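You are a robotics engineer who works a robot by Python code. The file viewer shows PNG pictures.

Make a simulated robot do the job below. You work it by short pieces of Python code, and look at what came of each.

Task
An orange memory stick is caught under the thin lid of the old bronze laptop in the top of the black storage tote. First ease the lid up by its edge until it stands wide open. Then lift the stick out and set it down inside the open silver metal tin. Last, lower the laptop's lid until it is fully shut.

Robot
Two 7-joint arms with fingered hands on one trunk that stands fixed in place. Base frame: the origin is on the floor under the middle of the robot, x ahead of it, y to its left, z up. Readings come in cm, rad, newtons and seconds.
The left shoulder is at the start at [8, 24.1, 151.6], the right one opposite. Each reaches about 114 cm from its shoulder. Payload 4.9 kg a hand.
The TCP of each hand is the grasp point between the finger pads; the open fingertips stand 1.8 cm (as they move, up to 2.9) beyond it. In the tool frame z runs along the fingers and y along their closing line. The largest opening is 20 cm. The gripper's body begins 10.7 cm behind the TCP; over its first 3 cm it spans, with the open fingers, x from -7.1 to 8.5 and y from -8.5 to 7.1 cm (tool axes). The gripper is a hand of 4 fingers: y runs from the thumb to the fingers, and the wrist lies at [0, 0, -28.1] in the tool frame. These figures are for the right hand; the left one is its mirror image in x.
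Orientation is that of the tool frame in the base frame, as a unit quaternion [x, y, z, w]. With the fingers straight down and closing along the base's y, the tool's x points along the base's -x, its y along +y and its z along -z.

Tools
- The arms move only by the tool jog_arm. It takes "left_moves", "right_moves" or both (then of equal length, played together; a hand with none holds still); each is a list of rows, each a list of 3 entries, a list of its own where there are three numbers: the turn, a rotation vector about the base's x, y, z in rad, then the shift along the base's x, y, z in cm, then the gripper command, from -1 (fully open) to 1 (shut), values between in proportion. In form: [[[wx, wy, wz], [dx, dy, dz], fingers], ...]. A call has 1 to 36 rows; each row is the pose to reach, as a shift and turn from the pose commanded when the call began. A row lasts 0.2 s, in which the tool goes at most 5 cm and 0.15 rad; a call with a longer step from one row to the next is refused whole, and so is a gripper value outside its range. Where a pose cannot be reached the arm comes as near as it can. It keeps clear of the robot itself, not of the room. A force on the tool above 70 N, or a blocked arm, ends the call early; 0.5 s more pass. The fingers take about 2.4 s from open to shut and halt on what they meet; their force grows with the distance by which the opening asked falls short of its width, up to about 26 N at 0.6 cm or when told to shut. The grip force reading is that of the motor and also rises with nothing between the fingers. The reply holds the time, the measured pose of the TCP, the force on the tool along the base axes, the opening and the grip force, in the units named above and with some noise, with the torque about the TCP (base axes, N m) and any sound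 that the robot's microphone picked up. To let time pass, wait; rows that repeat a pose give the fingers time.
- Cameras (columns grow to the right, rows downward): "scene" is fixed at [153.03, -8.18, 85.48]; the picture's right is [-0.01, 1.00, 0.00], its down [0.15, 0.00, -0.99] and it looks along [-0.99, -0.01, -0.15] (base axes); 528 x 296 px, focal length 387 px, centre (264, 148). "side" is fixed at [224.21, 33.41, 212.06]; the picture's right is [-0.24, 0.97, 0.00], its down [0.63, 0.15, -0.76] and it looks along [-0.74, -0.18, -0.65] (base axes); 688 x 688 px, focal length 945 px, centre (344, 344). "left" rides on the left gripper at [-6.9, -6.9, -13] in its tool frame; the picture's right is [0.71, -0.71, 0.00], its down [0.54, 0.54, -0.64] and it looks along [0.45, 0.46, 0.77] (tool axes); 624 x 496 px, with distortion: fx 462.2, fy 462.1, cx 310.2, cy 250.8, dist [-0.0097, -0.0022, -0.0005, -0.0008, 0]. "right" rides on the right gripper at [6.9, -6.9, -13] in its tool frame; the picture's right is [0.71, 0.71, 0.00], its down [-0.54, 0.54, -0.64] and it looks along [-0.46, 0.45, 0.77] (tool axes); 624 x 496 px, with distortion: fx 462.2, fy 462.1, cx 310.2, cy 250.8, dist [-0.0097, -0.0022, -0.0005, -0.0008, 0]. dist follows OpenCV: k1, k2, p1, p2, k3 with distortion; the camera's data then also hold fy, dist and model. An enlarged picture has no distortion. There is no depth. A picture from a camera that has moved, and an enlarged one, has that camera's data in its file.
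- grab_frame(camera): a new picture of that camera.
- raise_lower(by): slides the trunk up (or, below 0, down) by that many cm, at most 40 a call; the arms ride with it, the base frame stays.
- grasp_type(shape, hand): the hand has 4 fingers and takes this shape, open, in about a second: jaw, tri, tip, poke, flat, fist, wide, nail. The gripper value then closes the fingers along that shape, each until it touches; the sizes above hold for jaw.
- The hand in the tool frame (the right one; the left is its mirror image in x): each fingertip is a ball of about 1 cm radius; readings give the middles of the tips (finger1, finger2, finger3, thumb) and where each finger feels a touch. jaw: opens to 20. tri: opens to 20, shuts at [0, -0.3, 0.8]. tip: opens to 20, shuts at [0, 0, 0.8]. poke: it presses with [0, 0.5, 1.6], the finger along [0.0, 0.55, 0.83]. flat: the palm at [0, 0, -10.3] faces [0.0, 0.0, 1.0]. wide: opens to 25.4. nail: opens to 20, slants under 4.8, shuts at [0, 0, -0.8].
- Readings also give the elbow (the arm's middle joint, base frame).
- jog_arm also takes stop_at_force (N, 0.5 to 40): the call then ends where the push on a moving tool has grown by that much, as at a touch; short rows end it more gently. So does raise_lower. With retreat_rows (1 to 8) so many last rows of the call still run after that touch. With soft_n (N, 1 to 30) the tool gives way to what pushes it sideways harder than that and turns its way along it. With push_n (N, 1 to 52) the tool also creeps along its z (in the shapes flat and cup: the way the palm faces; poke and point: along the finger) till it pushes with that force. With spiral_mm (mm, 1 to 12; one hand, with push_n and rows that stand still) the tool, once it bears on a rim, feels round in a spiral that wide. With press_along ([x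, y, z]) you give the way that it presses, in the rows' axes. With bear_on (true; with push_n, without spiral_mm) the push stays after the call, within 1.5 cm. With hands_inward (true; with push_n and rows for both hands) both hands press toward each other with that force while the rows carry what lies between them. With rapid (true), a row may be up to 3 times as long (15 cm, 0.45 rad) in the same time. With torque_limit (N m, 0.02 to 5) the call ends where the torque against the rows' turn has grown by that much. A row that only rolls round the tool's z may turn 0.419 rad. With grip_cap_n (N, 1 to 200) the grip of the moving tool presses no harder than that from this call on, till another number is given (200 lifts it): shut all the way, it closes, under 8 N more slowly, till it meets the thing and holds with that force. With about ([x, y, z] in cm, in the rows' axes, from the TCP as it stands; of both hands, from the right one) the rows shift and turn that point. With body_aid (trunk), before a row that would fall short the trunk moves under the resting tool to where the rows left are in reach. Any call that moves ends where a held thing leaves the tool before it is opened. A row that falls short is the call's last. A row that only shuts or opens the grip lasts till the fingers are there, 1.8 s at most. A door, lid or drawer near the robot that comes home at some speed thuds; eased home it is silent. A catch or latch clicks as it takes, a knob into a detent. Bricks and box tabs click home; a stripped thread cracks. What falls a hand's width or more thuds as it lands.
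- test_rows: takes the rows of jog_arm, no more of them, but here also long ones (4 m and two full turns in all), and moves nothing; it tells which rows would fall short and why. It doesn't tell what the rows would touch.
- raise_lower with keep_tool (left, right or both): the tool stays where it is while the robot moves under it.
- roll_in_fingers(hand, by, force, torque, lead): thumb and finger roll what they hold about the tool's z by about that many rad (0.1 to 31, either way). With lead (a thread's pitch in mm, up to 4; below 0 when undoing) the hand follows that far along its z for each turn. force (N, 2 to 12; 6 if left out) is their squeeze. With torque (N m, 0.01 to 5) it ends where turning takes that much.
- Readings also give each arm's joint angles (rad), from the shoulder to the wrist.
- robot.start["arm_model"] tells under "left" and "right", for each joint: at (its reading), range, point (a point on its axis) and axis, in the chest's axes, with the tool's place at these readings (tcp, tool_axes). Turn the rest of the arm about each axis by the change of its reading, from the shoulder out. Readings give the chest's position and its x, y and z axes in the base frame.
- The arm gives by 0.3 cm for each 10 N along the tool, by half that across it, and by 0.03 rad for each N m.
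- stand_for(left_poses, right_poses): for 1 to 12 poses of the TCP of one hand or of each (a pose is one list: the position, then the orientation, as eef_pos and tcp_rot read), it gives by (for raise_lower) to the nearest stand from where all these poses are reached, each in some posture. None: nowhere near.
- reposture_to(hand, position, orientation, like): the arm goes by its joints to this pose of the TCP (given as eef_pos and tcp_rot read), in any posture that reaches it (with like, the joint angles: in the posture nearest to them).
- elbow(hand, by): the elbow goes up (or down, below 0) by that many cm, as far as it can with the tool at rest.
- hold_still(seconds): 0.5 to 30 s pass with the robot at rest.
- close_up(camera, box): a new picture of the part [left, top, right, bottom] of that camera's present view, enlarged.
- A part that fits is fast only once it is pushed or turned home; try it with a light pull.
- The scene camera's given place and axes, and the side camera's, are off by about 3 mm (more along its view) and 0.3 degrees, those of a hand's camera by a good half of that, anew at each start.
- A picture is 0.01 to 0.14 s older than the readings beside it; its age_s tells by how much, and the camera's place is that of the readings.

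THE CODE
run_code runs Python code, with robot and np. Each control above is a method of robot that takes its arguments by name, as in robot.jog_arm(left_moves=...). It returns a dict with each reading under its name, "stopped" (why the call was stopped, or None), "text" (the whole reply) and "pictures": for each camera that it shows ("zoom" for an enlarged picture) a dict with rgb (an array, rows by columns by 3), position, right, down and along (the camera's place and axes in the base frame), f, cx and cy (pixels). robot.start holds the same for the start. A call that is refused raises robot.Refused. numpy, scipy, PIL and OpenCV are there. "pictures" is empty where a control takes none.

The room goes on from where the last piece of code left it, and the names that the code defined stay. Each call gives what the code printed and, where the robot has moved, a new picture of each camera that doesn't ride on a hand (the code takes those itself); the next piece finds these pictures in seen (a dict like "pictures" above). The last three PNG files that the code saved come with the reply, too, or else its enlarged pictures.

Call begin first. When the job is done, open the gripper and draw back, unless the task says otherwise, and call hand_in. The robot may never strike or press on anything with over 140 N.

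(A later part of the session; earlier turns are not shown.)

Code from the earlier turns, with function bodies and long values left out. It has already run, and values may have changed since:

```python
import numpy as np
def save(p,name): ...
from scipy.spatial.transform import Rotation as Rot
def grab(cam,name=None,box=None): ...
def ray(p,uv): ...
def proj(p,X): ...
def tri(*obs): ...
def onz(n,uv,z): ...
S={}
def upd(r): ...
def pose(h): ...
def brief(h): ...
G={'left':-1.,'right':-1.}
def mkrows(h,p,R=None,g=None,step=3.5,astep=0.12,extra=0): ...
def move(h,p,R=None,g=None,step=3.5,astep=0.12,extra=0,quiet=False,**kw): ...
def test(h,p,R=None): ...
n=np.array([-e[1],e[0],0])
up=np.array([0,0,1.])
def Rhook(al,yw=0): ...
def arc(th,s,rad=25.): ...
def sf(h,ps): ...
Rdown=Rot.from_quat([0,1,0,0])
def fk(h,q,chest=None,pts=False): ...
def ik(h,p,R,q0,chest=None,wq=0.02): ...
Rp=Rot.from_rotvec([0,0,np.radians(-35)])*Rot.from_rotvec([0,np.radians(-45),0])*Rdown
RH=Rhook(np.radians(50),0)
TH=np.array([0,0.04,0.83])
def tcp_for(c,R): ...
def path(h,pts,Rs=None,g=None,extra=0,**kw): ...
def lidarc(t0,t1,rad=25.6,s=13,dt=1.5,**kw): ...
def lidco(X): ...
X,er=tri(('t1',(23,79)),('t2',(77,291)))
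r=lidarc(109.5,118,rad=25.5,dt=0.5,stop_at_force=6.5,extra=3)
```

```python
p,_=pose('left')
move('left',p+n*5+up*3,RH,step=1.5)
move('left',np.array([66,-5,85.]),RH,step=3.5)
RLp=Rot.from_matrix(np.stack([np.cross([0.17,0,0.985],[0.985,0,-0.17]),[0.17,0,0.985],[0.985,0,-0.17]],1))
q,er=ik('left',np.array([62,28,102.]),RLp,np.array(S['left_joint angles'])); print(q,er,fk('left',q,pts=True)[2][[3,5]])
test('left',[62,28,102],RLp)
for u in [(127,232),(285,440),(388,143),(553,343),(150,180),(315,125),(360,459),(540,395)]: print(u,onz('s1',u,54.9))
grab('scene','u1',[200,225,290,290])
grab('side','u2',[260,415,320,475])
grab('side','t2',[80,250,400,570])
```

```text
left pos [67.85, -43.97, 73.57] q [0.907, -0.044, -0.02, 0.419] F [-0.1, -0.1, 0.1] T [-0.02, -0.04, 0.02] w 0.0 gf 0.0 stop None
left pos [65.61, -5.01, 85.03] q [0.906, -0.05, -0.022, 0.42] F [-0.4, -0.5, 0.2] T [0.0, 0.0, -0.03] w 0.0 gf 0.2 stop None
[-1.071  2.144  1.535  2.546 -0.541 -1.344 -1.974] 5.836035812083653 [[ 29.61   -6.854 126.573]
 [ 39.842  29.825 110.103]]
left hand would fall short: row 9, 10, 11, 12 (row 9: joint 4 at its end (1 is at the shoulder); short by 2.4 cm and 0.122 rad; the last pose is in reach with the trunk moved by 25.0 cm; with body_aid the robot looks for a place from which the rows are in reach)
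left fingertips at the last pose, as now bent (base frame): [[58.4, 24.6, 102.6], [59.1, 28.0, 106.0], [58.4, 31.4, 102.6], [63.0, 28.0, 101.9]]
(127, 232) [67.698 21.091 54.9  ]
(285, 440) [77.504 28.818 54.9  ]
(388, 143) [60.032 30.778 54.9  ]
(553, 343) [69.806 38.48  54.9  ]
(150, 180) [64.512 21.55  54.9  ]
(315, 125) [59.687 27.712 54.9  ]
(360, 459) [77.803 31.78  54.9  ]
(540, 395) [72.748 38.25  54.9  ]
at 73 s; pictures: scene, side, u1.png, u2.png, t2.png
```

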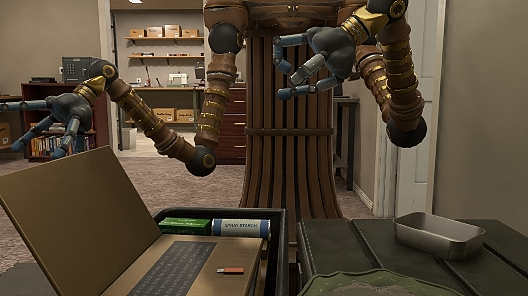

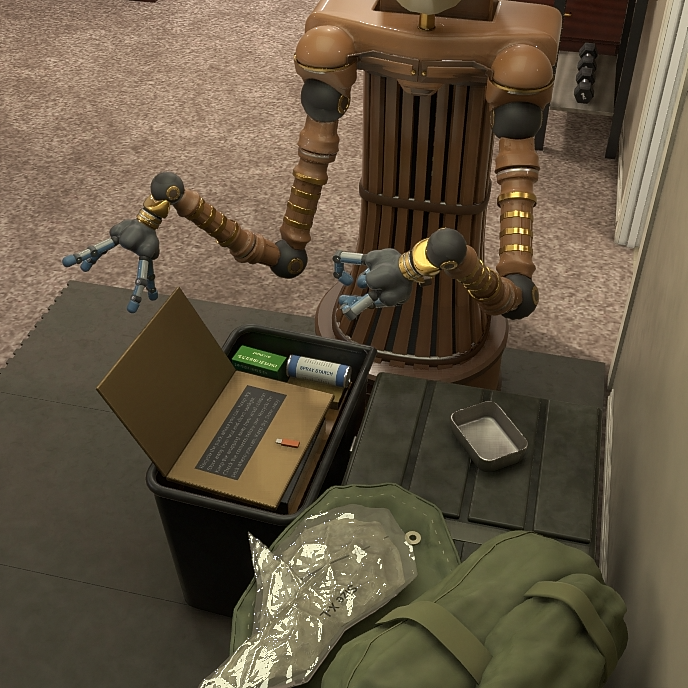

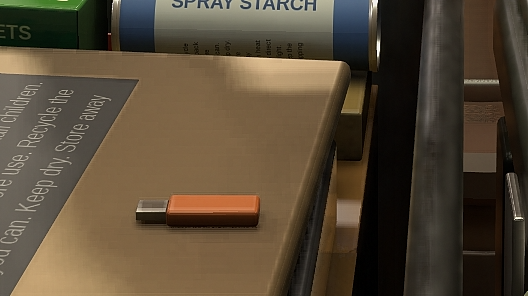

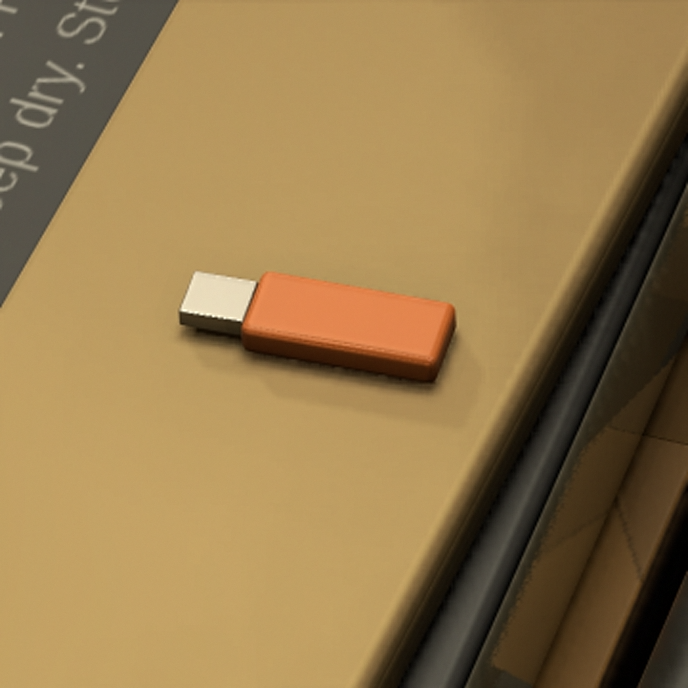

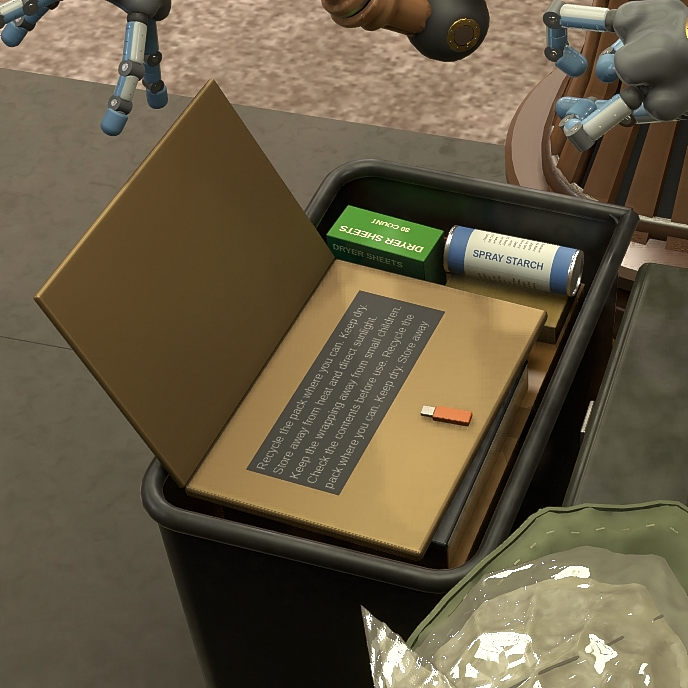

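```python
for nm,a,b in [('body +y far',(258,211),(436,362)),('body +y near',(259,196),(454,305)),('body -y far',(167,211),(244,330)),('body -y near',(172,195),(264,273)),('plug far',(136,211),(180,310)),('plug near',(139,200),(196,272)),('bottom +y far',(258,226),(435,382))]:
    print(nm,*tri(('u1',a),('u2',b)))
def Rzy(z,y):
    z=np.array(z,float); z/=np.linalg.norm(z); y=np.array(y,float); y-=z*(y@z); y/=np.linalg.norm(y)
    return Rot.from_matrix(np.stack([np.cross(y,z),y,z],1))
RLp=Rzy([0.6,0,0.8],[-0.8,0,0.6])
for pp,RR in (([62,27,125],RLp),([72,27,115],Rzy([0.9,0,0.4],[-0.4,0,0.9]))):
    q,er=ik('left',np.array(pp,float),RR,np.array(S['left_joint angles'])); print(q,er,fk('left',q,pts=True)[2][[3,5]]); test('left',pp,RR)
ch=[0.45,-0.1,100.]
for a in (-90,90,0):
  q=np.array(S['right_joint angles']); 
  if a==-90: q[6]=0
  for p,da in (([77,-15.5,65],0),([77,-15.5,48],0),([70,5,65],20),([67,28,62],40),([67,28,51],40)):
    R=Rot.from_rotvec([0,0,np.radians(a+da)])*Rdown
    q,er=ik('right',np.array(p,float),R,q,ch); print(a,p,q,round(er,3),fk('right',q,ch,True)[2][3])
```

```text
body +y far [ 78.256 -13.394  48.263] [0.01, 0.01]
body +y near [ 76.534 -13.48   48.151] [0.03, 0.03]
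body -y far [ 78.333 -17.492  48.269] [0.0, 0.0]
body -y near [ 76.697 -17.5    48.259] [0.05, 0.05]
plug far [ 77.937 -18.974  48.071] [0.02, 0.02]
plug near [ 76.794 -18.983  48.039] [0.02, 0.02]
bottom +y far [ 78.133 -13.442  47.495] [0.04, 0.04]
[ 0.088  0.445 -0.011  2.444  0.113 -0.391 -0.038] 2.2843667263472867e-05 [[ 30.829  26.076  63.618]
 [ 45.161  26.997 102.541]]
every row is in reach
left fingertips at the last pose, as now bent (base frame): [[59.9, 23.6, 121.9], [57.3, 27.0, 124.0], [59.9, 30.4, 121.9], [62.7, 27.0, 125.6]]
[ 0.212  0.489 -0.15   2.413  0.054 -0.903  0.063] 1.2109178309060997e-05 [[ 32.144  28.66   64.652]
 [ 46.35   26.998 103.597]]
every row is in reach
left fingertips at the last pose, as now bent (base frame): [[68.7, 23.6, 113.4], [67.4, 27.0, 116.5], [68.7, 30.4, 113.4], [73.0, 27.0, 115.3]]
-90 [77, -15.5, 65] [ 0.449  1.048 -1.004  1.456  0.925 -1.987  0.71 ] 0.0 [ 45.457 -38.257  78.648]
-90 [77, -15.5, 48] [ 0.406  0.81  -0.958  1.313  0.653 -1.799  0.541] 0.0 [ 40.608 -34.44   69.928]
-90 [70, 5, 65] [ 0.171  1.064 -1.059  1.496  0.974 -1.971  0.715] 0.0 [ 48.141 -27.372  79.105]
-90 [67, 28, 62] [-0.304  1.189 -1.049  1.015  0.961 -1.768  0.455] 0.0 [47.3   -8.047 84.295]
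-90 [67, 28, 51] [-0.316  1.134 -1.191  0.891  0.999 -1.566  0.424] 0.0 [45.979 -7.679 81.516]
90 [77, -15.5, 65] [ 0.452  1.052 -1.011  1.456  0.932 -1.983 -2.428] 0.0 [ 45.477 -38.386  78.775]
90 [77, -15.5, 48] [ 0.414  0.818 -0.977  1.314  0.668 -1.793 -2.592] 0.0 [ 40.712 -34.736  70.152]
90 [70, 5, 65] [ 0.171  1.064 -1.06   1.496  0.975 -1.971 -2.426] 0.0 [ 48.142 -27.391  79.11 ]
90 [67, 28, 62] [-0.296  1.201 -1.079  1.016  0.989 -1.756 -2.678] 0.0 [47.543 -8.258 84.719]
90 [67, 28, 51] [-0.3    1.175 -1.293  0.892  1.092 -1.525 -2.694] 0.0 [46.7   -7.993 82.846]
0 [77, -15.5, 65] [-0.698  1.048  1.003  1.456 -0.926 -1.987 -2.033] 0.0 [40.822 -1.179 78.652]
0 [77, -15.5, 48] [-0.658  0.812  0.965  1.314 -0.659 -1.797 -1.867] 0.0 [37.075 -5.949 70.02 ]
0 [70, 5, 65] [-1.04   1.049  1.035  1.497 -0.953 -1.986 -2.096] 0.0 [31.254  8.453 78.626]
0 [67, 28, 62] [-1.061  1.09   0.779  1.016 -0.711 -1.867 -1.883] 0.0 [30.582 10.29  81.021]
0 [67, 28, 51] [-1.054  1.02   0.861  0.892 -0.708 -1.673 -1.85 ] 0.0 [30.277  8.713 77.968]
at 73 s; pictures: scene, side
```

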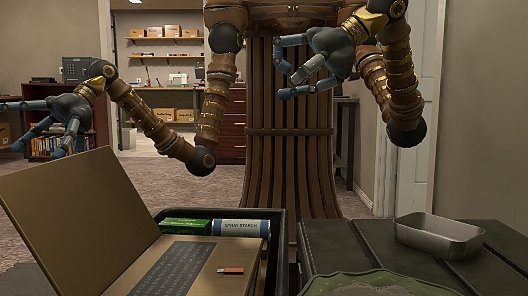

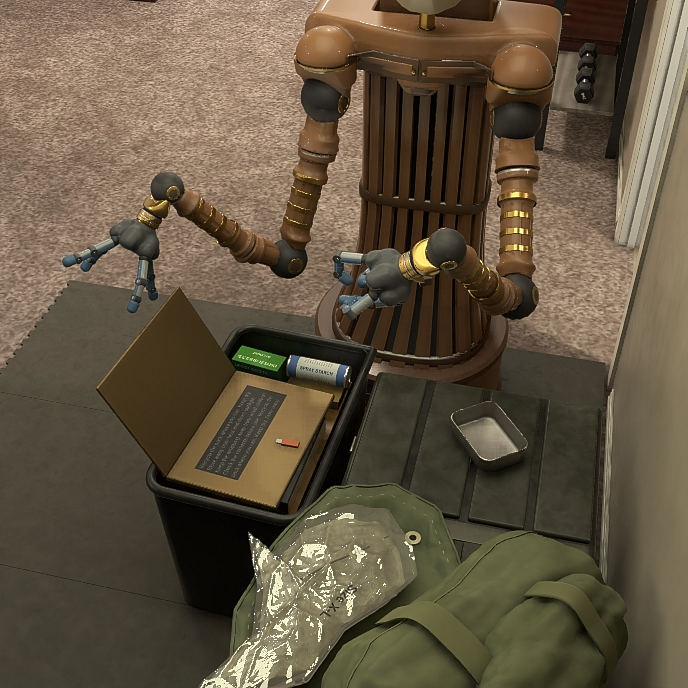

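```python
move('left',[62,27,125],RLp)
move('right',[60,-62,95],Rzy([0.75,-0.3,-0.45],Rp.as_matrix()[:,1]))
R1=Rzy([0.65,0.1,-0.75],[0,1,0])
test('right',[74,-18,88],R1)
move('right',[74,-18,88],R1)
def grip(h,g,rows=2,**kw):
    G[h]=g
    r=upd(robot.jog_arm(**{h+'_moves':[[[0,0,0],[0,0,0],float(g)]]*rows},**kw)); print(h,g,'w',r[h+'_grip_width'],'gf',r[h+'_gripper_force'],r[h+'_fingertips'],r.get(h+'_touch'),r['stopped']); return r
for g in (0.3,0.6,0.72,0.85): grip('right',g)
grab('right','r3')
upd(robot.grasp_type(shape='tri',hand='right'))
for g in (0.6,0.85): grip('right',g)
grab('right','r4')
upd(robot.grasp_type(shape='jaw',hand='right'))
for g in (0.2,0.6,0.85): grip('right',g)
grab('right','r5')
```

```text
left pos [62.23, 26.99, 124.85] q [0.223, 0.221, 0.67, 0.672] F [-0.7, 0.7, 0.4] T [-0.02, 0.01, 0.02] w 0.0 gf 0.1 stop None
right pos [59.75, -62.19, 95.22] q [0.211, 0.836, -0.069, 0.502] F [0.0, -0.7, 0.9] T [-0.02, 0.02, 0.01] w 19.97 gf 0.0 stop None
every row is in reach
right fingertips at the last pose, as now bent (base frame): [[62.4, -18.0, 79.3], [74.0, -7.0, 88.1], [84.3, -18.1, 98.3], [75.4, -28.8, 86.4]]
right pos [74.16, -17.82, 87.9] q [-0.016, 0.936, 0.049, 0.349] F [-0.4, 0.1, -0.9] T [0.04, -0.01, 0.04] w 19.97 gf 0.1 stop None
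right 0.3 w 7.0 gf 0.1 [[14.23, -0.01, -1.04], [0.07, 4.4, 0.65], [-14.2, 0.0, -0.99], [0.0, -4.57, 0.72]] None None
right 0.6 w 4.03 gf 0.0 [[14.62, 0.03, -1.41], [-0.04, 3.02, -0.74], [-14.31, 0.06, -0.98], [0.05, -3.0, -0.75]] None None
right 0.72 w 2.77 gf 0.1 [[14.21, 0.01, -0.81], [-0.01, 2.27, -0.79], [-14.28, 0.04, -1.1], [0.03, -2.37, -0.74]] None None
right 0.85 w 1.5 gf 0.0 [[14.27, -0.02, -0.98], [0.02, 1.72, -0.81], [-14.74, -0.02, -1.4], [0.07, -1.65, -0.79]] None None
right 0.6 w 4.01 gf 0.1 [[2.78, -0.03, 0.69], [0.02, 2.72, 0.63], [-2.84, 0.01, 0.69], [0.03, -2.96, 0.78]] None None
right 0.85 w 1.45 gf 0.1 [[1.72, 0.02, 0.79], [0.02, 1.71, 0.86], [-1.68, -0.01, 0.85], [0.1, -1.67, 0.81]] None None
right 0.2 w 8.03 gf 0.0 [[4.91, -0.01, 0.87], [-0.01, 4.75, 0.79], [-4.89, 0.02, 0.81], [0.0, -4.97, 0.81]] None None
right 0.6 w 4.02 gf 0.0 [[2.73, -0.02, 0.71], [-0.1, 2.76, 0.66], [-2.85, 0.0, 0.69], [0.06, -2.86, 0.81]] None None
right 0.85 w 1.46 gf 0.0 [[1.54, -0.01, 0.81], [0.03, 1.58, 0.71], [-1.6, -0.08, 0.76], [0.05, -1.74, 0.81]] None None
at 103 s; pictures: scene, side, r3.png, r4.png, r5.png
```

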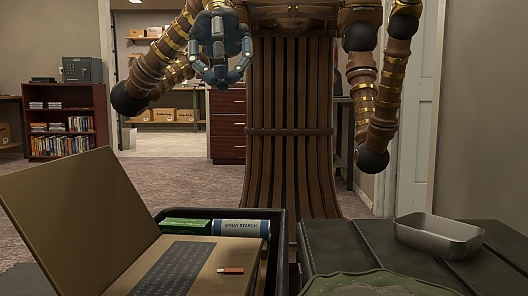

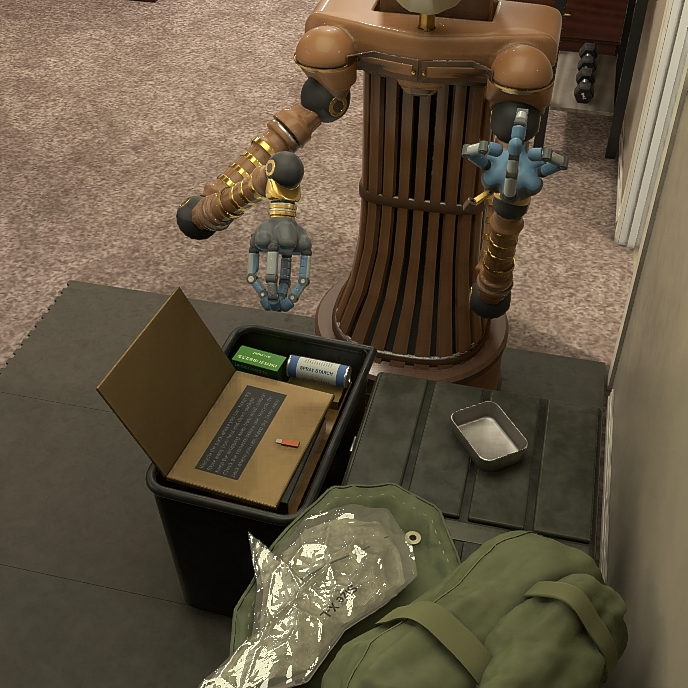

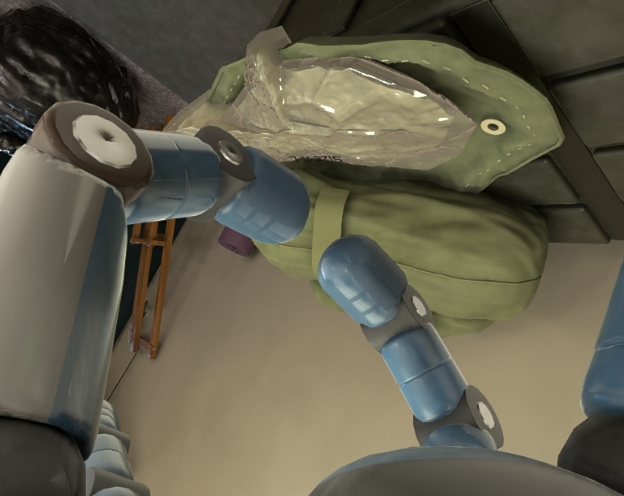

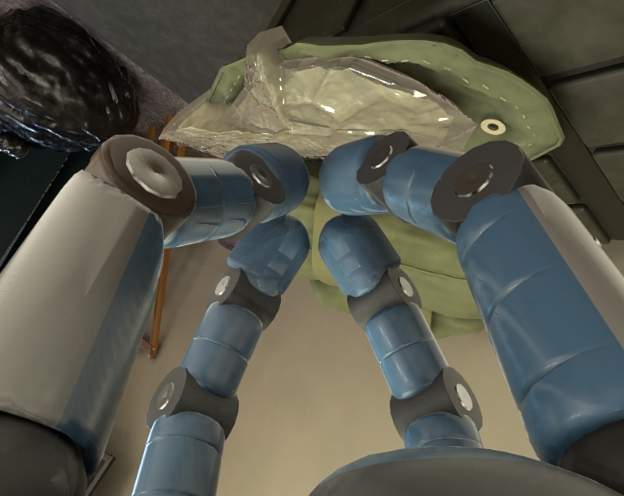

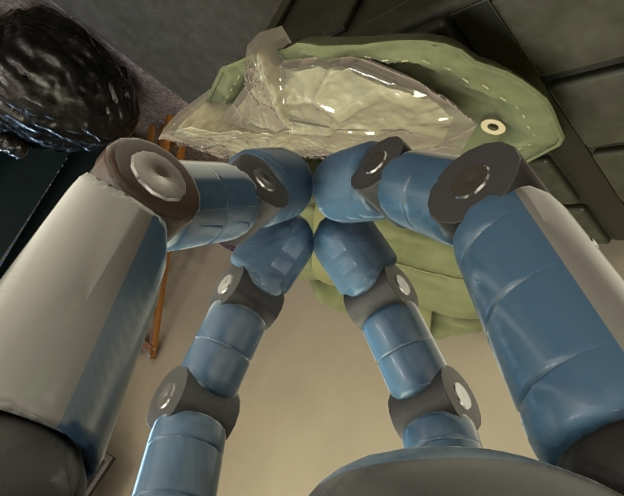

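```python
upd(robot.grasp_type(shape='tip',hand='right'))
grip('right',0.55)
def Rpick(yawdeg,tiltdeg):
    return Rot.from_rotvec([0,0,np.radians(yawdeg)])*Rot.from_rotvec([np.radians(tiltdeg),0,0])*Rot.from_rotvec([0,0,-np.pi/2])*Rdown
RP=Rpick(1.5,4.0); print(RP.as_matrix())
Rmid=Rzy([0.4,0.07,-0.9],[0.7,0.7,0])
test('right',[77,-16,74],Rmid)
move('right',[77,-16,74],Rmid)
test('right',[77.4,-15.7,60],RP)
move('right',[77.4,-15.7,60],RP,step=2.5,astep=0.1)
print(S['right_joint angles'],S['right_elbow'],S['right_fingertips'])
grab('right','r6')
grab('scene','t1',[140,170,360,296])
grab('side','t2',[200,320,400,520])
```

```text
right 0.55 w 4.47 gf 0.0 [[14.54, 0.08, -1.22], [0.07, 3.03, 0.81], [-14.35, 0.09, -1.02], [0.05, -3.14, 0.89]] None None
[[-0.026  1.    -0.002]
 [ 0.997  0.026  0.07 ]
 [ 0.07   0.    -0.998]]
every row is in reach
right fingertips at the last pose, as now bent (base frame): [[66.6, -6.3, 71.4], [79.1, -13.9, 74.2], [86.4, -26.0, 78.5], [75.4, -18.4, 72.2]]
right pos [77.11, -15.96, 74.03] q [0.355, 0.911, 0.106, 0.18] F [0.1, 0.2, -0.4] T [-0.01, 0.01, 0.0] w 4.47 gf 0.0 stop None
every row is in reach
right fingertips at the last pose, as now bent (base frame): [[76.9, -1.5, 62.3], [80.5, -15.7, 59.2], [77.7, -30.4, 60.1], [74.1, -15.9, 59.1]]
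right pos [77.26, -15.75, 59.84] q [0.698, 0.716, 0.024, -0.025] F [0.7, 0.2, -0.4] T [0.04, 0.0, 0.02] w 4.47 gf 0.0 stop None
[0.483, 0.925, -1.021, 1.414, 0.86, -1.852, 0.602] [42.57, -38.32, 76.88] [[14.55, 0.05, -1.26], [-0.08, 3.24, 0.83], [-14.44, 0.06, -1.22], [0.05, -3.14, 0.89]]
at 112 s; pictures: scene, side, r6.png, t1.png, t2.png
```

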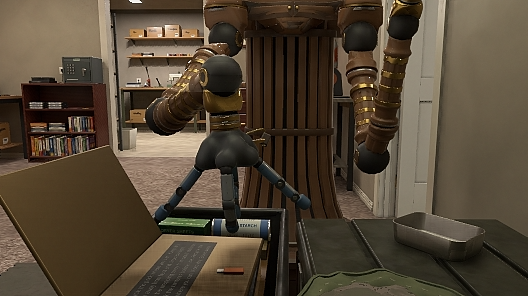

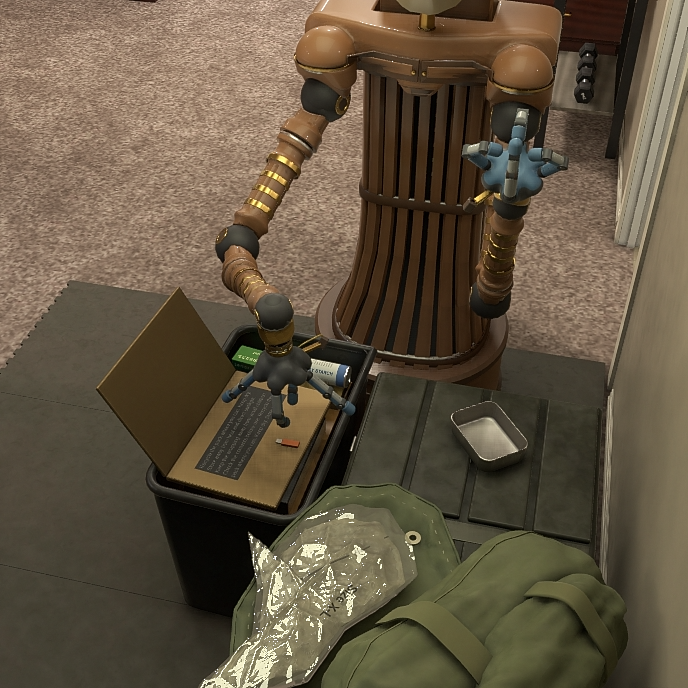

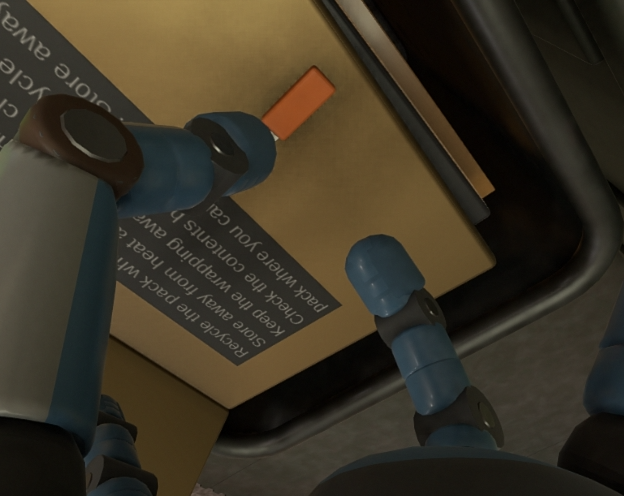

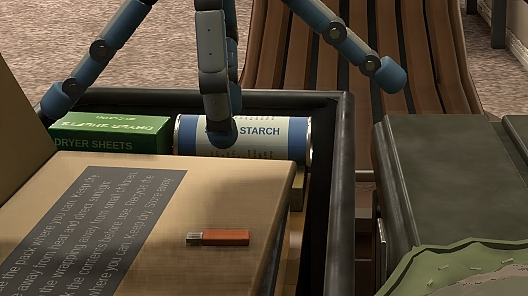

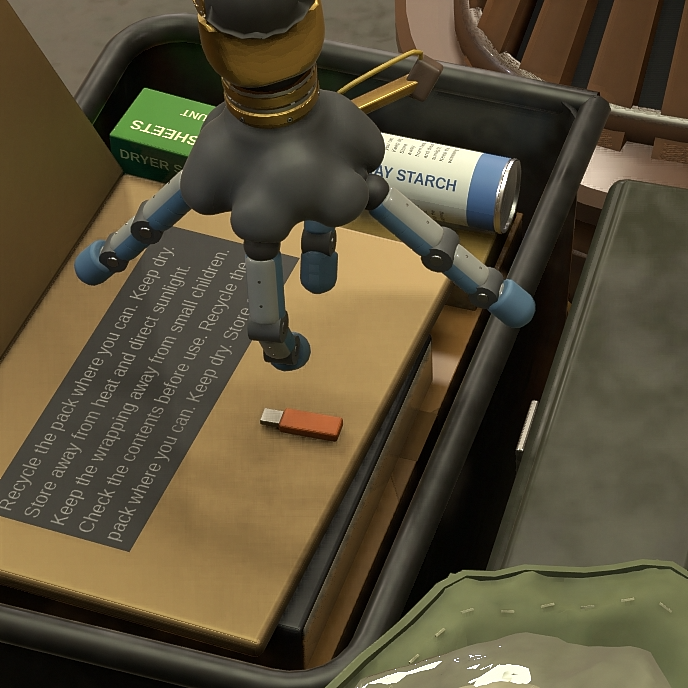

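```python
cs=[onz('r6',u,48.25) for u in [(315,66),(335,88),(283,139),(262,117)]]; print(np.array(cs),np.mean(cs,0))
def tips(h):
    p,R=pose(h); return p+R.apply(np.array(S[h+'_fingertips']))
print(tips('right'))
print('f1',tri(('t1',(393,78)),('t2',(516,308))),'f3',tri(('t1',(54,105)),('t2',(94,266))),'f2',tri(('t1',(222,133)),('t2',(292,352))))
print('crate corner',tri(('t1',(385,116)),('t2',(622,183))))
for u in [(622,183),(560,380),(505,555)]: print('crate top edge',onz('t2',u,49.5))
for u in [(590,105),(500,340),(400,590)]: print('rim top',onz('t2',u,49.8))
print('latch',tri(('t1',(380,215)),('t2',(535,402))))
```

```text
[[ 76.299 -13.439  48.25 ]
 [ 77.882 -13.45   48.25 ]
 [ 77.948 -17.508  48.25 ]
 [ 76.227 -17.409  48.25 ]] [ 77.089 -15.452  48.25 ]
[[ 76.944  -1.326  62.104]
 [ 80.499 -15.69   59.005]
 [ 77.689 -30.234  60.057]
 [ 74.118 -15.719  58.957]]
f1 (array([77.408, -1.021, 62.577]), [0.06, 0.06]) f3 (array([ 77.81 , -30.14 ,  60.134]), [0.04, 0.04]) f2 (array([ 81.296, -15.311,  58.963]), [0.04, 0.04])
crate corner (array([50.305,  0.643, 49.769]), [0.12, 0.12])
crate top edge [49.933  0.467 49.5  ]
crate top edge [70.673  0.505 49.5  ]
crate top edge [87.004  0.539 49.5  ]
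rim top [42.277 -3.652 49.8  ]
rim top [68.174 -4.377 49.8  ]
rim top [91.754 -5.302 49.8  ]
latch (array([70.645, -1.3  , 46.874]), [0.05, 0.05])
at 112 s; pictures: none, as the robot has not moved
```

```python
grip('right',0.64)
gp=np.array([77.05,-15.85,0])
move('right',gp+up*52,RP,step=1.5,stop_at_force=5)
grab('right','r7')
print(tips('right'))
grab('scene','t1',[170,210,330,296])
grab('side','t2',[240,380,370,510])
```

```text
right 0.64 w 3.71 gf 0.1 [[14.5, 0.09, -1.31], [0.01, 2.75, 0.85], [-14.21, 0.03, -0.95], [0.0, -2.79, 0.82]] None None
right pos [77.02, -16.02, 52.07] q [0.697, 0.717, 0.025, -0.024] F [-0.3, -0.7, 0.6] T [0.01, 0.0, 0.02] w 3.71 gf 0.0 stop None
[[ 76.699  -1.649  54.38 ]
 [ 79.769 -15.874  51.229]
 [ 77.462 -30.659  52.367]
 [ 74.231 -16.042  51.245]]
at 117 s; pictures: scene, side, r7.png, t1.png, t2.png
```

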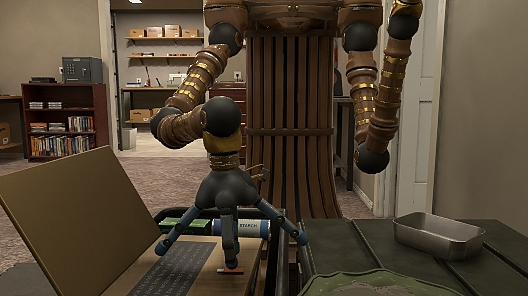

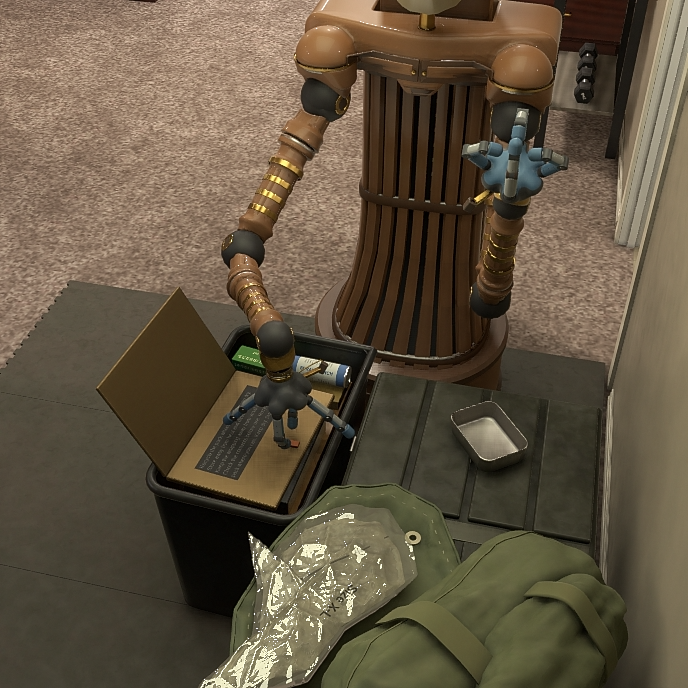

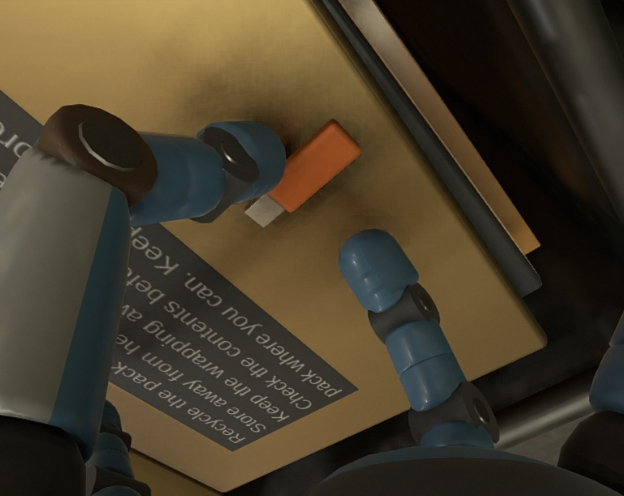

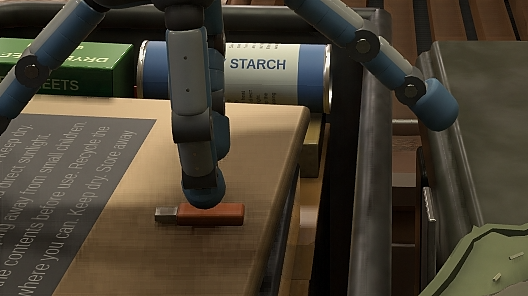

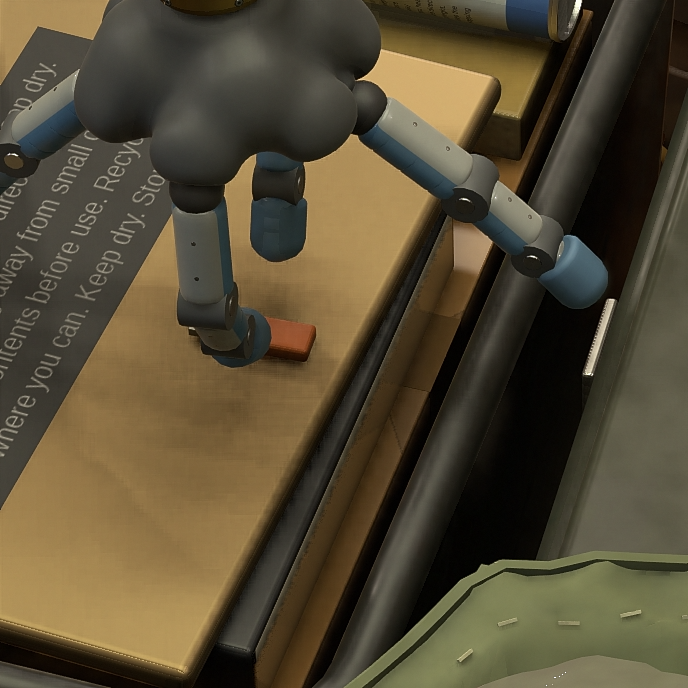

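```python
cs=[onz('r7',u,48.25) for u in [(334,119),(361,151),(291,211)]]; print(np.array(cs),(cs[0]+cs[2])/2)
gp=np.array([77.05,-15.8,0])
r=move('right',gp+up*48.6,RP,step=0.2,stop_at_force=3)
print(r.get('right_touch')); print(tips('right'))
grab('right','r8')
grab('scene','t1',[170,210,330,296])
```

```text
[[ 76.119 -13.528  48.25 ]
 [ 77.885 -13.64   48.25 ]
 [ 77.897 -17.646  48.25 ]] [ 77.008 -15.587  48.25 ]
right pos [77.01, -15.74, 49.36] q [0.697, 0.717, 0.025, -0.024] F [0.2, 0.0, -0.4] T [0.02, 0.04, -0.01] w 3.73 gf 0.0 stop stopped in row 15 (right hand): the force on the tool changed by as much as was asked; the commanded pose now lies on the row's line, as far along as the tool got
[None, None, None, [-0.57, -2.86, 1.85]]
[[ 76.689  -1.369  51.67 ]
 [ 79.759 -15.594  48.519]
 [ 77.452 -30.379  49.657]
 [ 74.221 -15.762  48.535]]
at 120 s; pictures: scene, side, r8.png, t1.png
```

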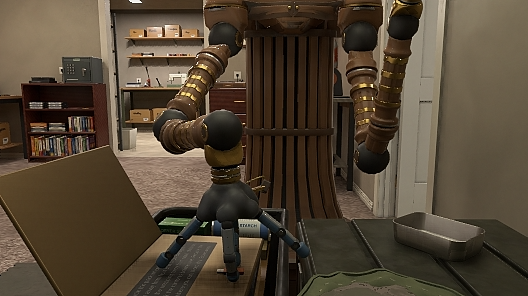

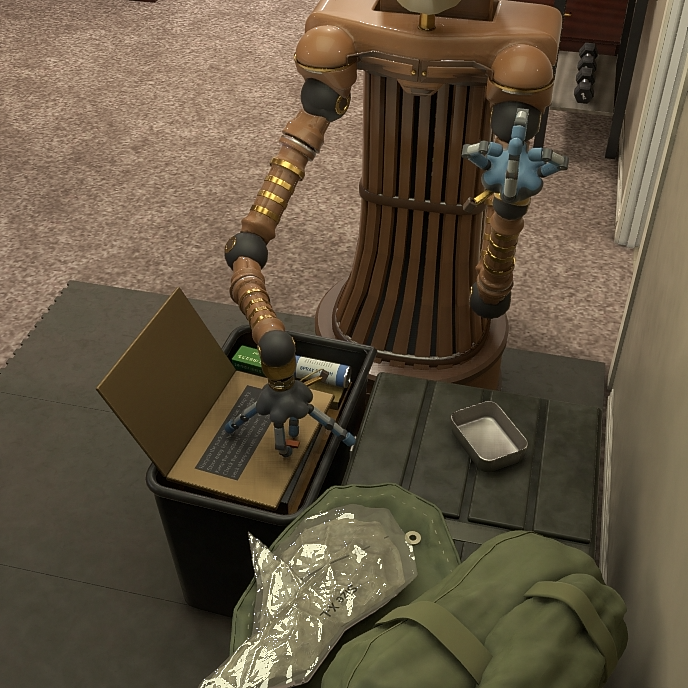

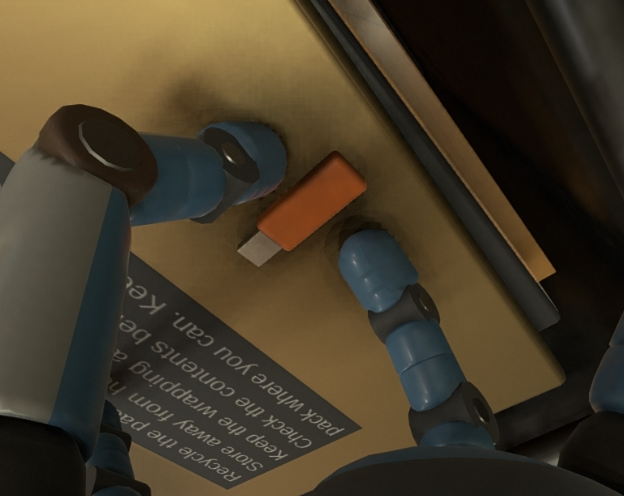

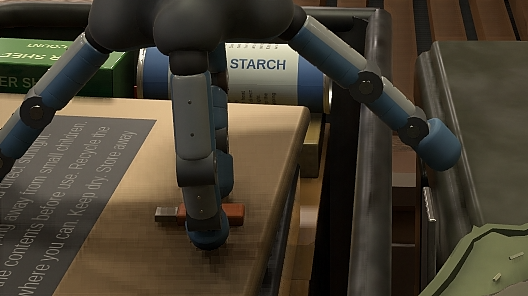

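```python
r=grip('right',1.0,rows=4,grip_cap_n=6); brief('right')
grab('right','r8')
p,_=pose('right')
r=move('right',p+up*3,RP,step=0.5); print(r.get('right_touch'),r['right_fingertips'])
grab('right','r9')
grab('scene','t1',[170,210,330,296])
```

```text
right 1.0 w 1.32 gf 4.6 [[13.39, 0.01, -0.43], [-0.02, 1.61, 0.78], [-13.56, -0.03, -0.38], [0.04, -1.54, 0.8]] [None, [-0.02, 0.93, 1.2], None, [-0.04, -0.86, 1.17]] None
right pos [77.11, -15.58, 49.45] q [0.697, 0.717, 0.025, -0.024] F [-0.1, -0.7, 1.1] T [0.04, 0.02, -0.01] w 1.32 gf 4.6 stop None
right pos [77.04, -15.7, 50.14] q [0.697, 0.717, 0.025, -0.024] F [0.5, 0.1, 0.7] T [0.01, -0.03, 0.03] w 0.07 gf 0.2 stop stopped in row 3 (right hand): the held thing left the tool; the commanded pose is now the measured one
None [[14.52, -0.03, -1.27], [0.04, 1.05, 0.79], [-14.52, 0.03, -1.3], [-0.01, -1.04, 0.84]]
at 123 s; pictures: scene, side, r8.png, r9.png, t1.png
```

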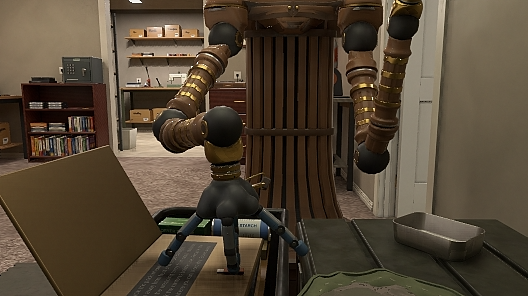

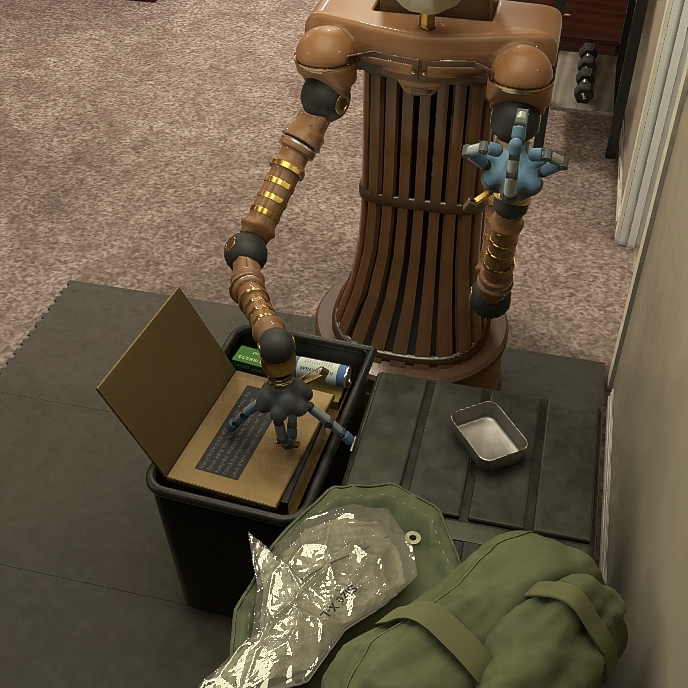

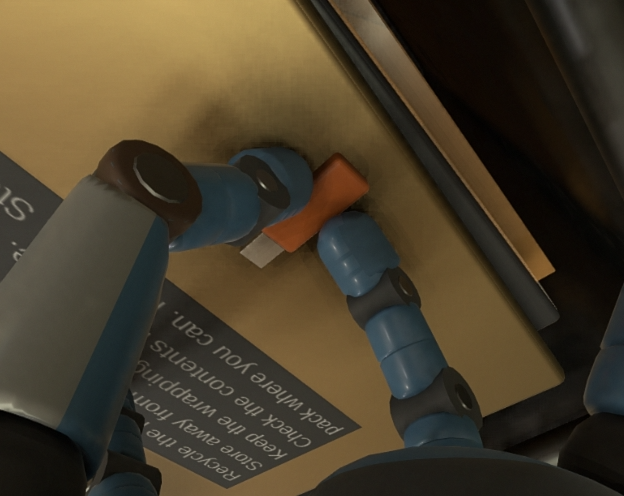

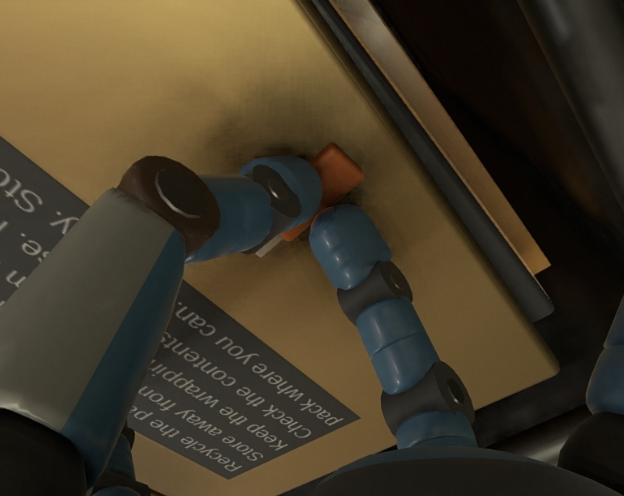

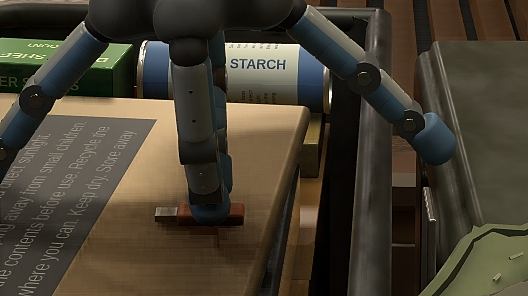

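```python
p,_=pose('right')
move('right',p+up*1.0,RP,step=0.5)
grip('right',0.68,rows=3)
RP=Rpick(1.5,1.5)
move('right',[77.05,-15.8,50.5],RP,step=0.5,astep=0.02)
grab('right','r7')
cs=[onz('r7',u,48.25) for u in [(334,119),(361,151),(291,211)]]
move('right',[77.05,-15.8,49.5],RP,step=0.25,stop_at_force=3)
r=upd(robot.jog_arm(right_moves=[[[0,0,0],[0,0,0],G['right']]]*10,push_n=4)); print(r['text'][r['text'].find('right_eef'):])
grab('right','r8')
grab('scene','t1',[170,210,330,296])
```

```text
right pos [77.07, -15.69, 51.33] q [0.697, 0.717, 0.025, -0.024] F [-0.4, 0.2, 0.4] T [0.03, 0.0, 0.0] w 0.01 gf 6.0 stop None
right 0.68 w 3.07 gf 0.0 [[14.61, 0.02, -1.28], [0.01, 2.46, 0.76], [-14.63, -0.01, -1.3], [0.03, -2.53, 0.81]] None None
right pos [77.11, -15.87, 50.41] q [0.697, 0.717, 0.01, -0.011] F [0.6, 0.2, -1.0] T [0.0, -0.02, 0.01] w 3.07 gf 0.0 stop None
right pos [77.04, -15.71, 49.45] q [0.7, 0.714, 0.006, -0.008] F [0.9, -0.4, 0.4] T [0.03, 0.01, 0.0] w 3.07 gf 0.1 stop None
right_eef_pos: [76.94, -15.67, 49.32]
right_tcp_rot: [0.7, 0.714, 0.006, -0.009]
right_wrist_force: [-1.1, -0.1, 4.3]
right_mean force: [-0.17, -0.06, 3.14]
right_torque: [-0.04, 0.08, 0.0]
right_grip_width: 3.19
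right_gripper_force: 0.0
right_shape: tip
right_fingertips: [[14.61, 0.02, -1.28], [-0.06, 2.64, 0.77], [-14.63, -0.01, -1.3], [-0.03, -2.64, 0.82]]
right_touch: [-, [-0.59, 2.45, 1.87], -, [-0.61, -2.77, 1.87]]
right_joint angles: [0.461, 0.838, -1.08, 1.286, 0.744, -1.709, 0.552]
right_elbow: [40.38, -35.85, 73.58]
right joints allow a turn about the tool's z of: [2.793, -3.665]
trunk travel left (down, up): [-4.0, 80.0]
chest position: [0.35, -0.08, 103.29]
chest axes: [[1.0, 0.0, -0.0041], [0.0, 1.0, 0.0], [0.0041, 0.0, 1.0]]
at 130 s; pictures: scene, side, r7.png, r8.png, t1.png
```

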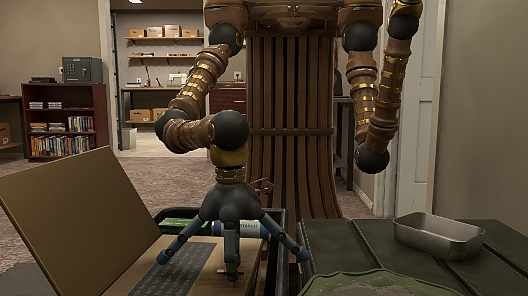

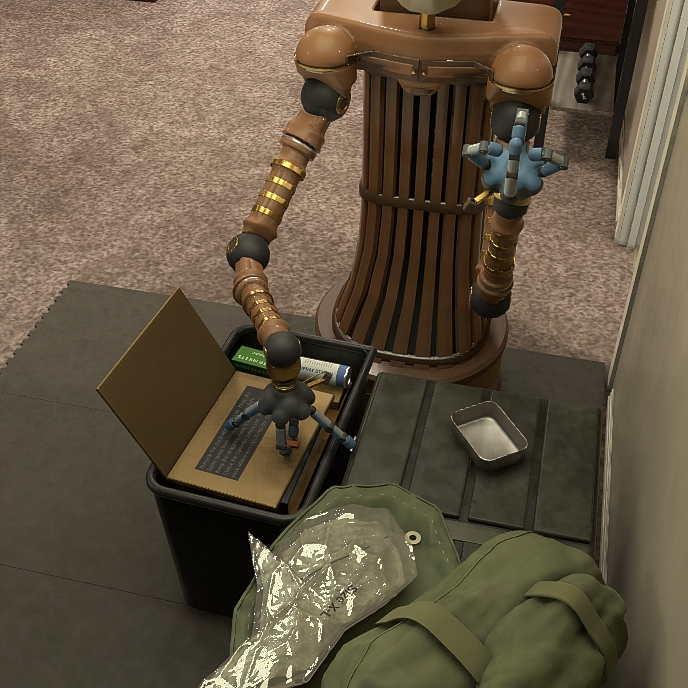

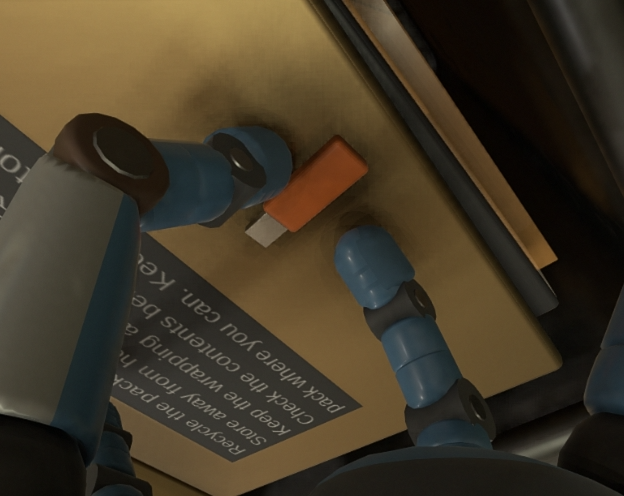

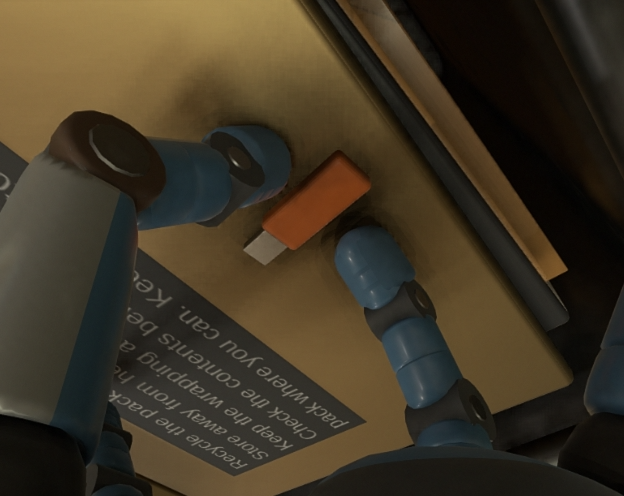

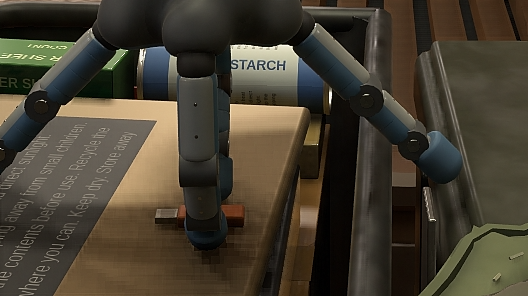

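```python
G['right']=1.0
r=upd(robot.jog_arm(right_moves=[[[0,0,0],[0,0,0],1.0]]*5,push_n=4,grip_cap_n=4)); print(r['text'][r['text'].find('right_eef'):r['text'].find('right_joint')])
grab('right','r8')
grab('right','r8z',[230,130,400,280])
```

```text
right_eef_pos: [76.94, -15.66, 49.36]
right_tcp_rot: [0.7, 0.714, 0.007, -0.01]
right_wrist_force: [-0.4, 0.1, 4.9]
right_mean force: [-0.38, -0.09, 4.15]
right_torque: [0.34, -0.02, 0.01]
right_grip_width: 1.22
right_gripper_force: 4.5
right_shape: tip
right_fingertips: [[13.72, 0.06, -0.59], [-0.01, 1.71, 0.8], [-13.55, 0.05, -0.45], [-0.02, -1.43, 0.74]]
right_touch: [[14.82, 0.14, -0.34], [0.02, 1.0, 1.17], -, [-0.08, -0.93, 1.19]]
at 131 s; pictures: scene, side, r8.png, r8z.png
```

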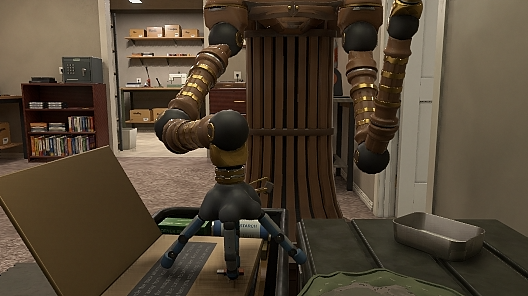

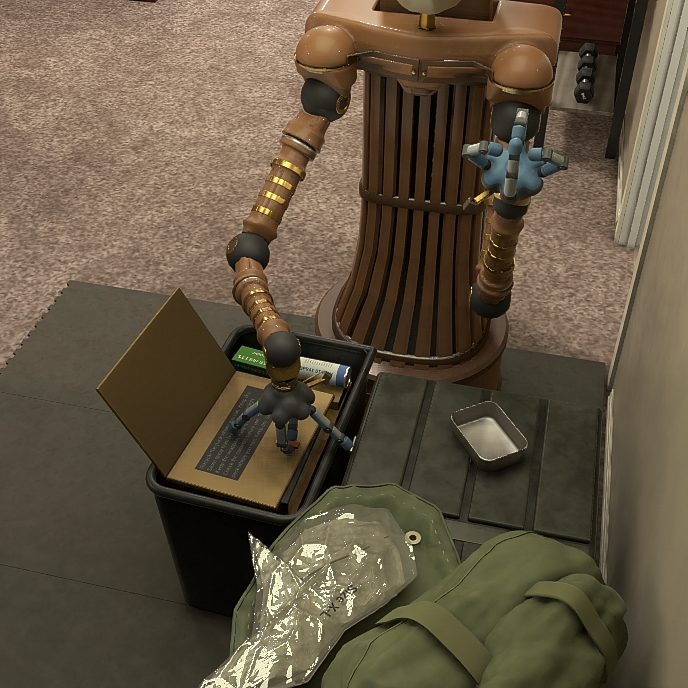

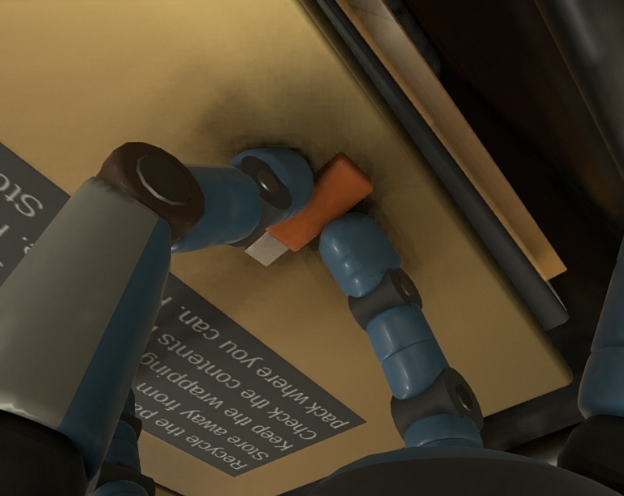

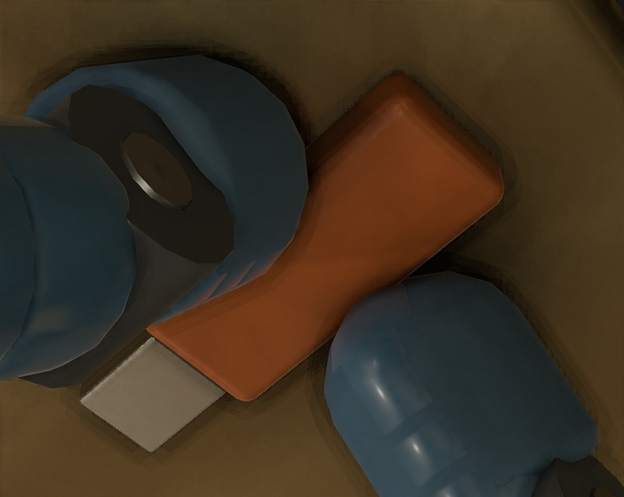

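```python
grip('right',0.68,rows=3)
move('right',[77.0,-15.9,51.5],RP,step=0.6)
move('right',[77.0,-16.2,57],RP,step=1.5)
grab('right','r6')
upd(robot.grasp_type(shape='jaw',hand='right')); G['right']=-1
grip('right',0.28,rows=3)
RJ=Rpick(1.5,0)
move('right',[77.0,-16.3,53],RJ,step=1.5)
grab('right','r7')
grab('scene','t1',[170,210,330,296])
print(tips('right'))
```

```text
right 0.68 w 3.39 gf 4.0 [[13.72, 0.06, -0.59], [0.03, 2.49, 0.69], [-13.93, 0.03, -0.83], [0.01, -2.6, 0.85]] [[14.72, 0.63, -0.21], None, None, [-0.57, -2.7, 1.84]] None
right pos [76.99, -15.71, 49.28] q [0.7, 0.714, 0.006, -0.008] F [0.0, 0.9, -0.6] T [-0.03, 0.02, 0.0] w 3.1 gf 3.5 stop stopped in row 2 (right hand): the held thing left the tool; the commanded pose is now the measured one
right pos [77.06, -16.5, 57.08] q [0.697, 0.716, 0.007, -0.009] F [-0.5, 0.8, -0.1] T [-0.01, -0.01, 0.05] w 3.11 gf 0.0 stop None
right 0.28 w 7.3 gf 0.0 [[4.67, 0.01, 0.79], [0.05, 4.48, 0.78], [-4.54, 0.04, 0.77], [-0.01, -4.6, 0.74]] None None
right pos [77.11, -16.06, 53.06] q [0.698, 0.716, 0.004, -0.002] F [-0.6, -0.7, 0.7] T [0.01, 0.02, -0.01] w 7.29 gf 0.1 stop None
[[ 77.003 -11.385  52.31 ]
 [ 81.589 -15.889  52.294]
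 [ 77.268 -20.591  52.252]
 [ 72.514 -16.181  52.306]]
at 141 s; pictures: scene, side, r6.png, r7.png, t1.png
```

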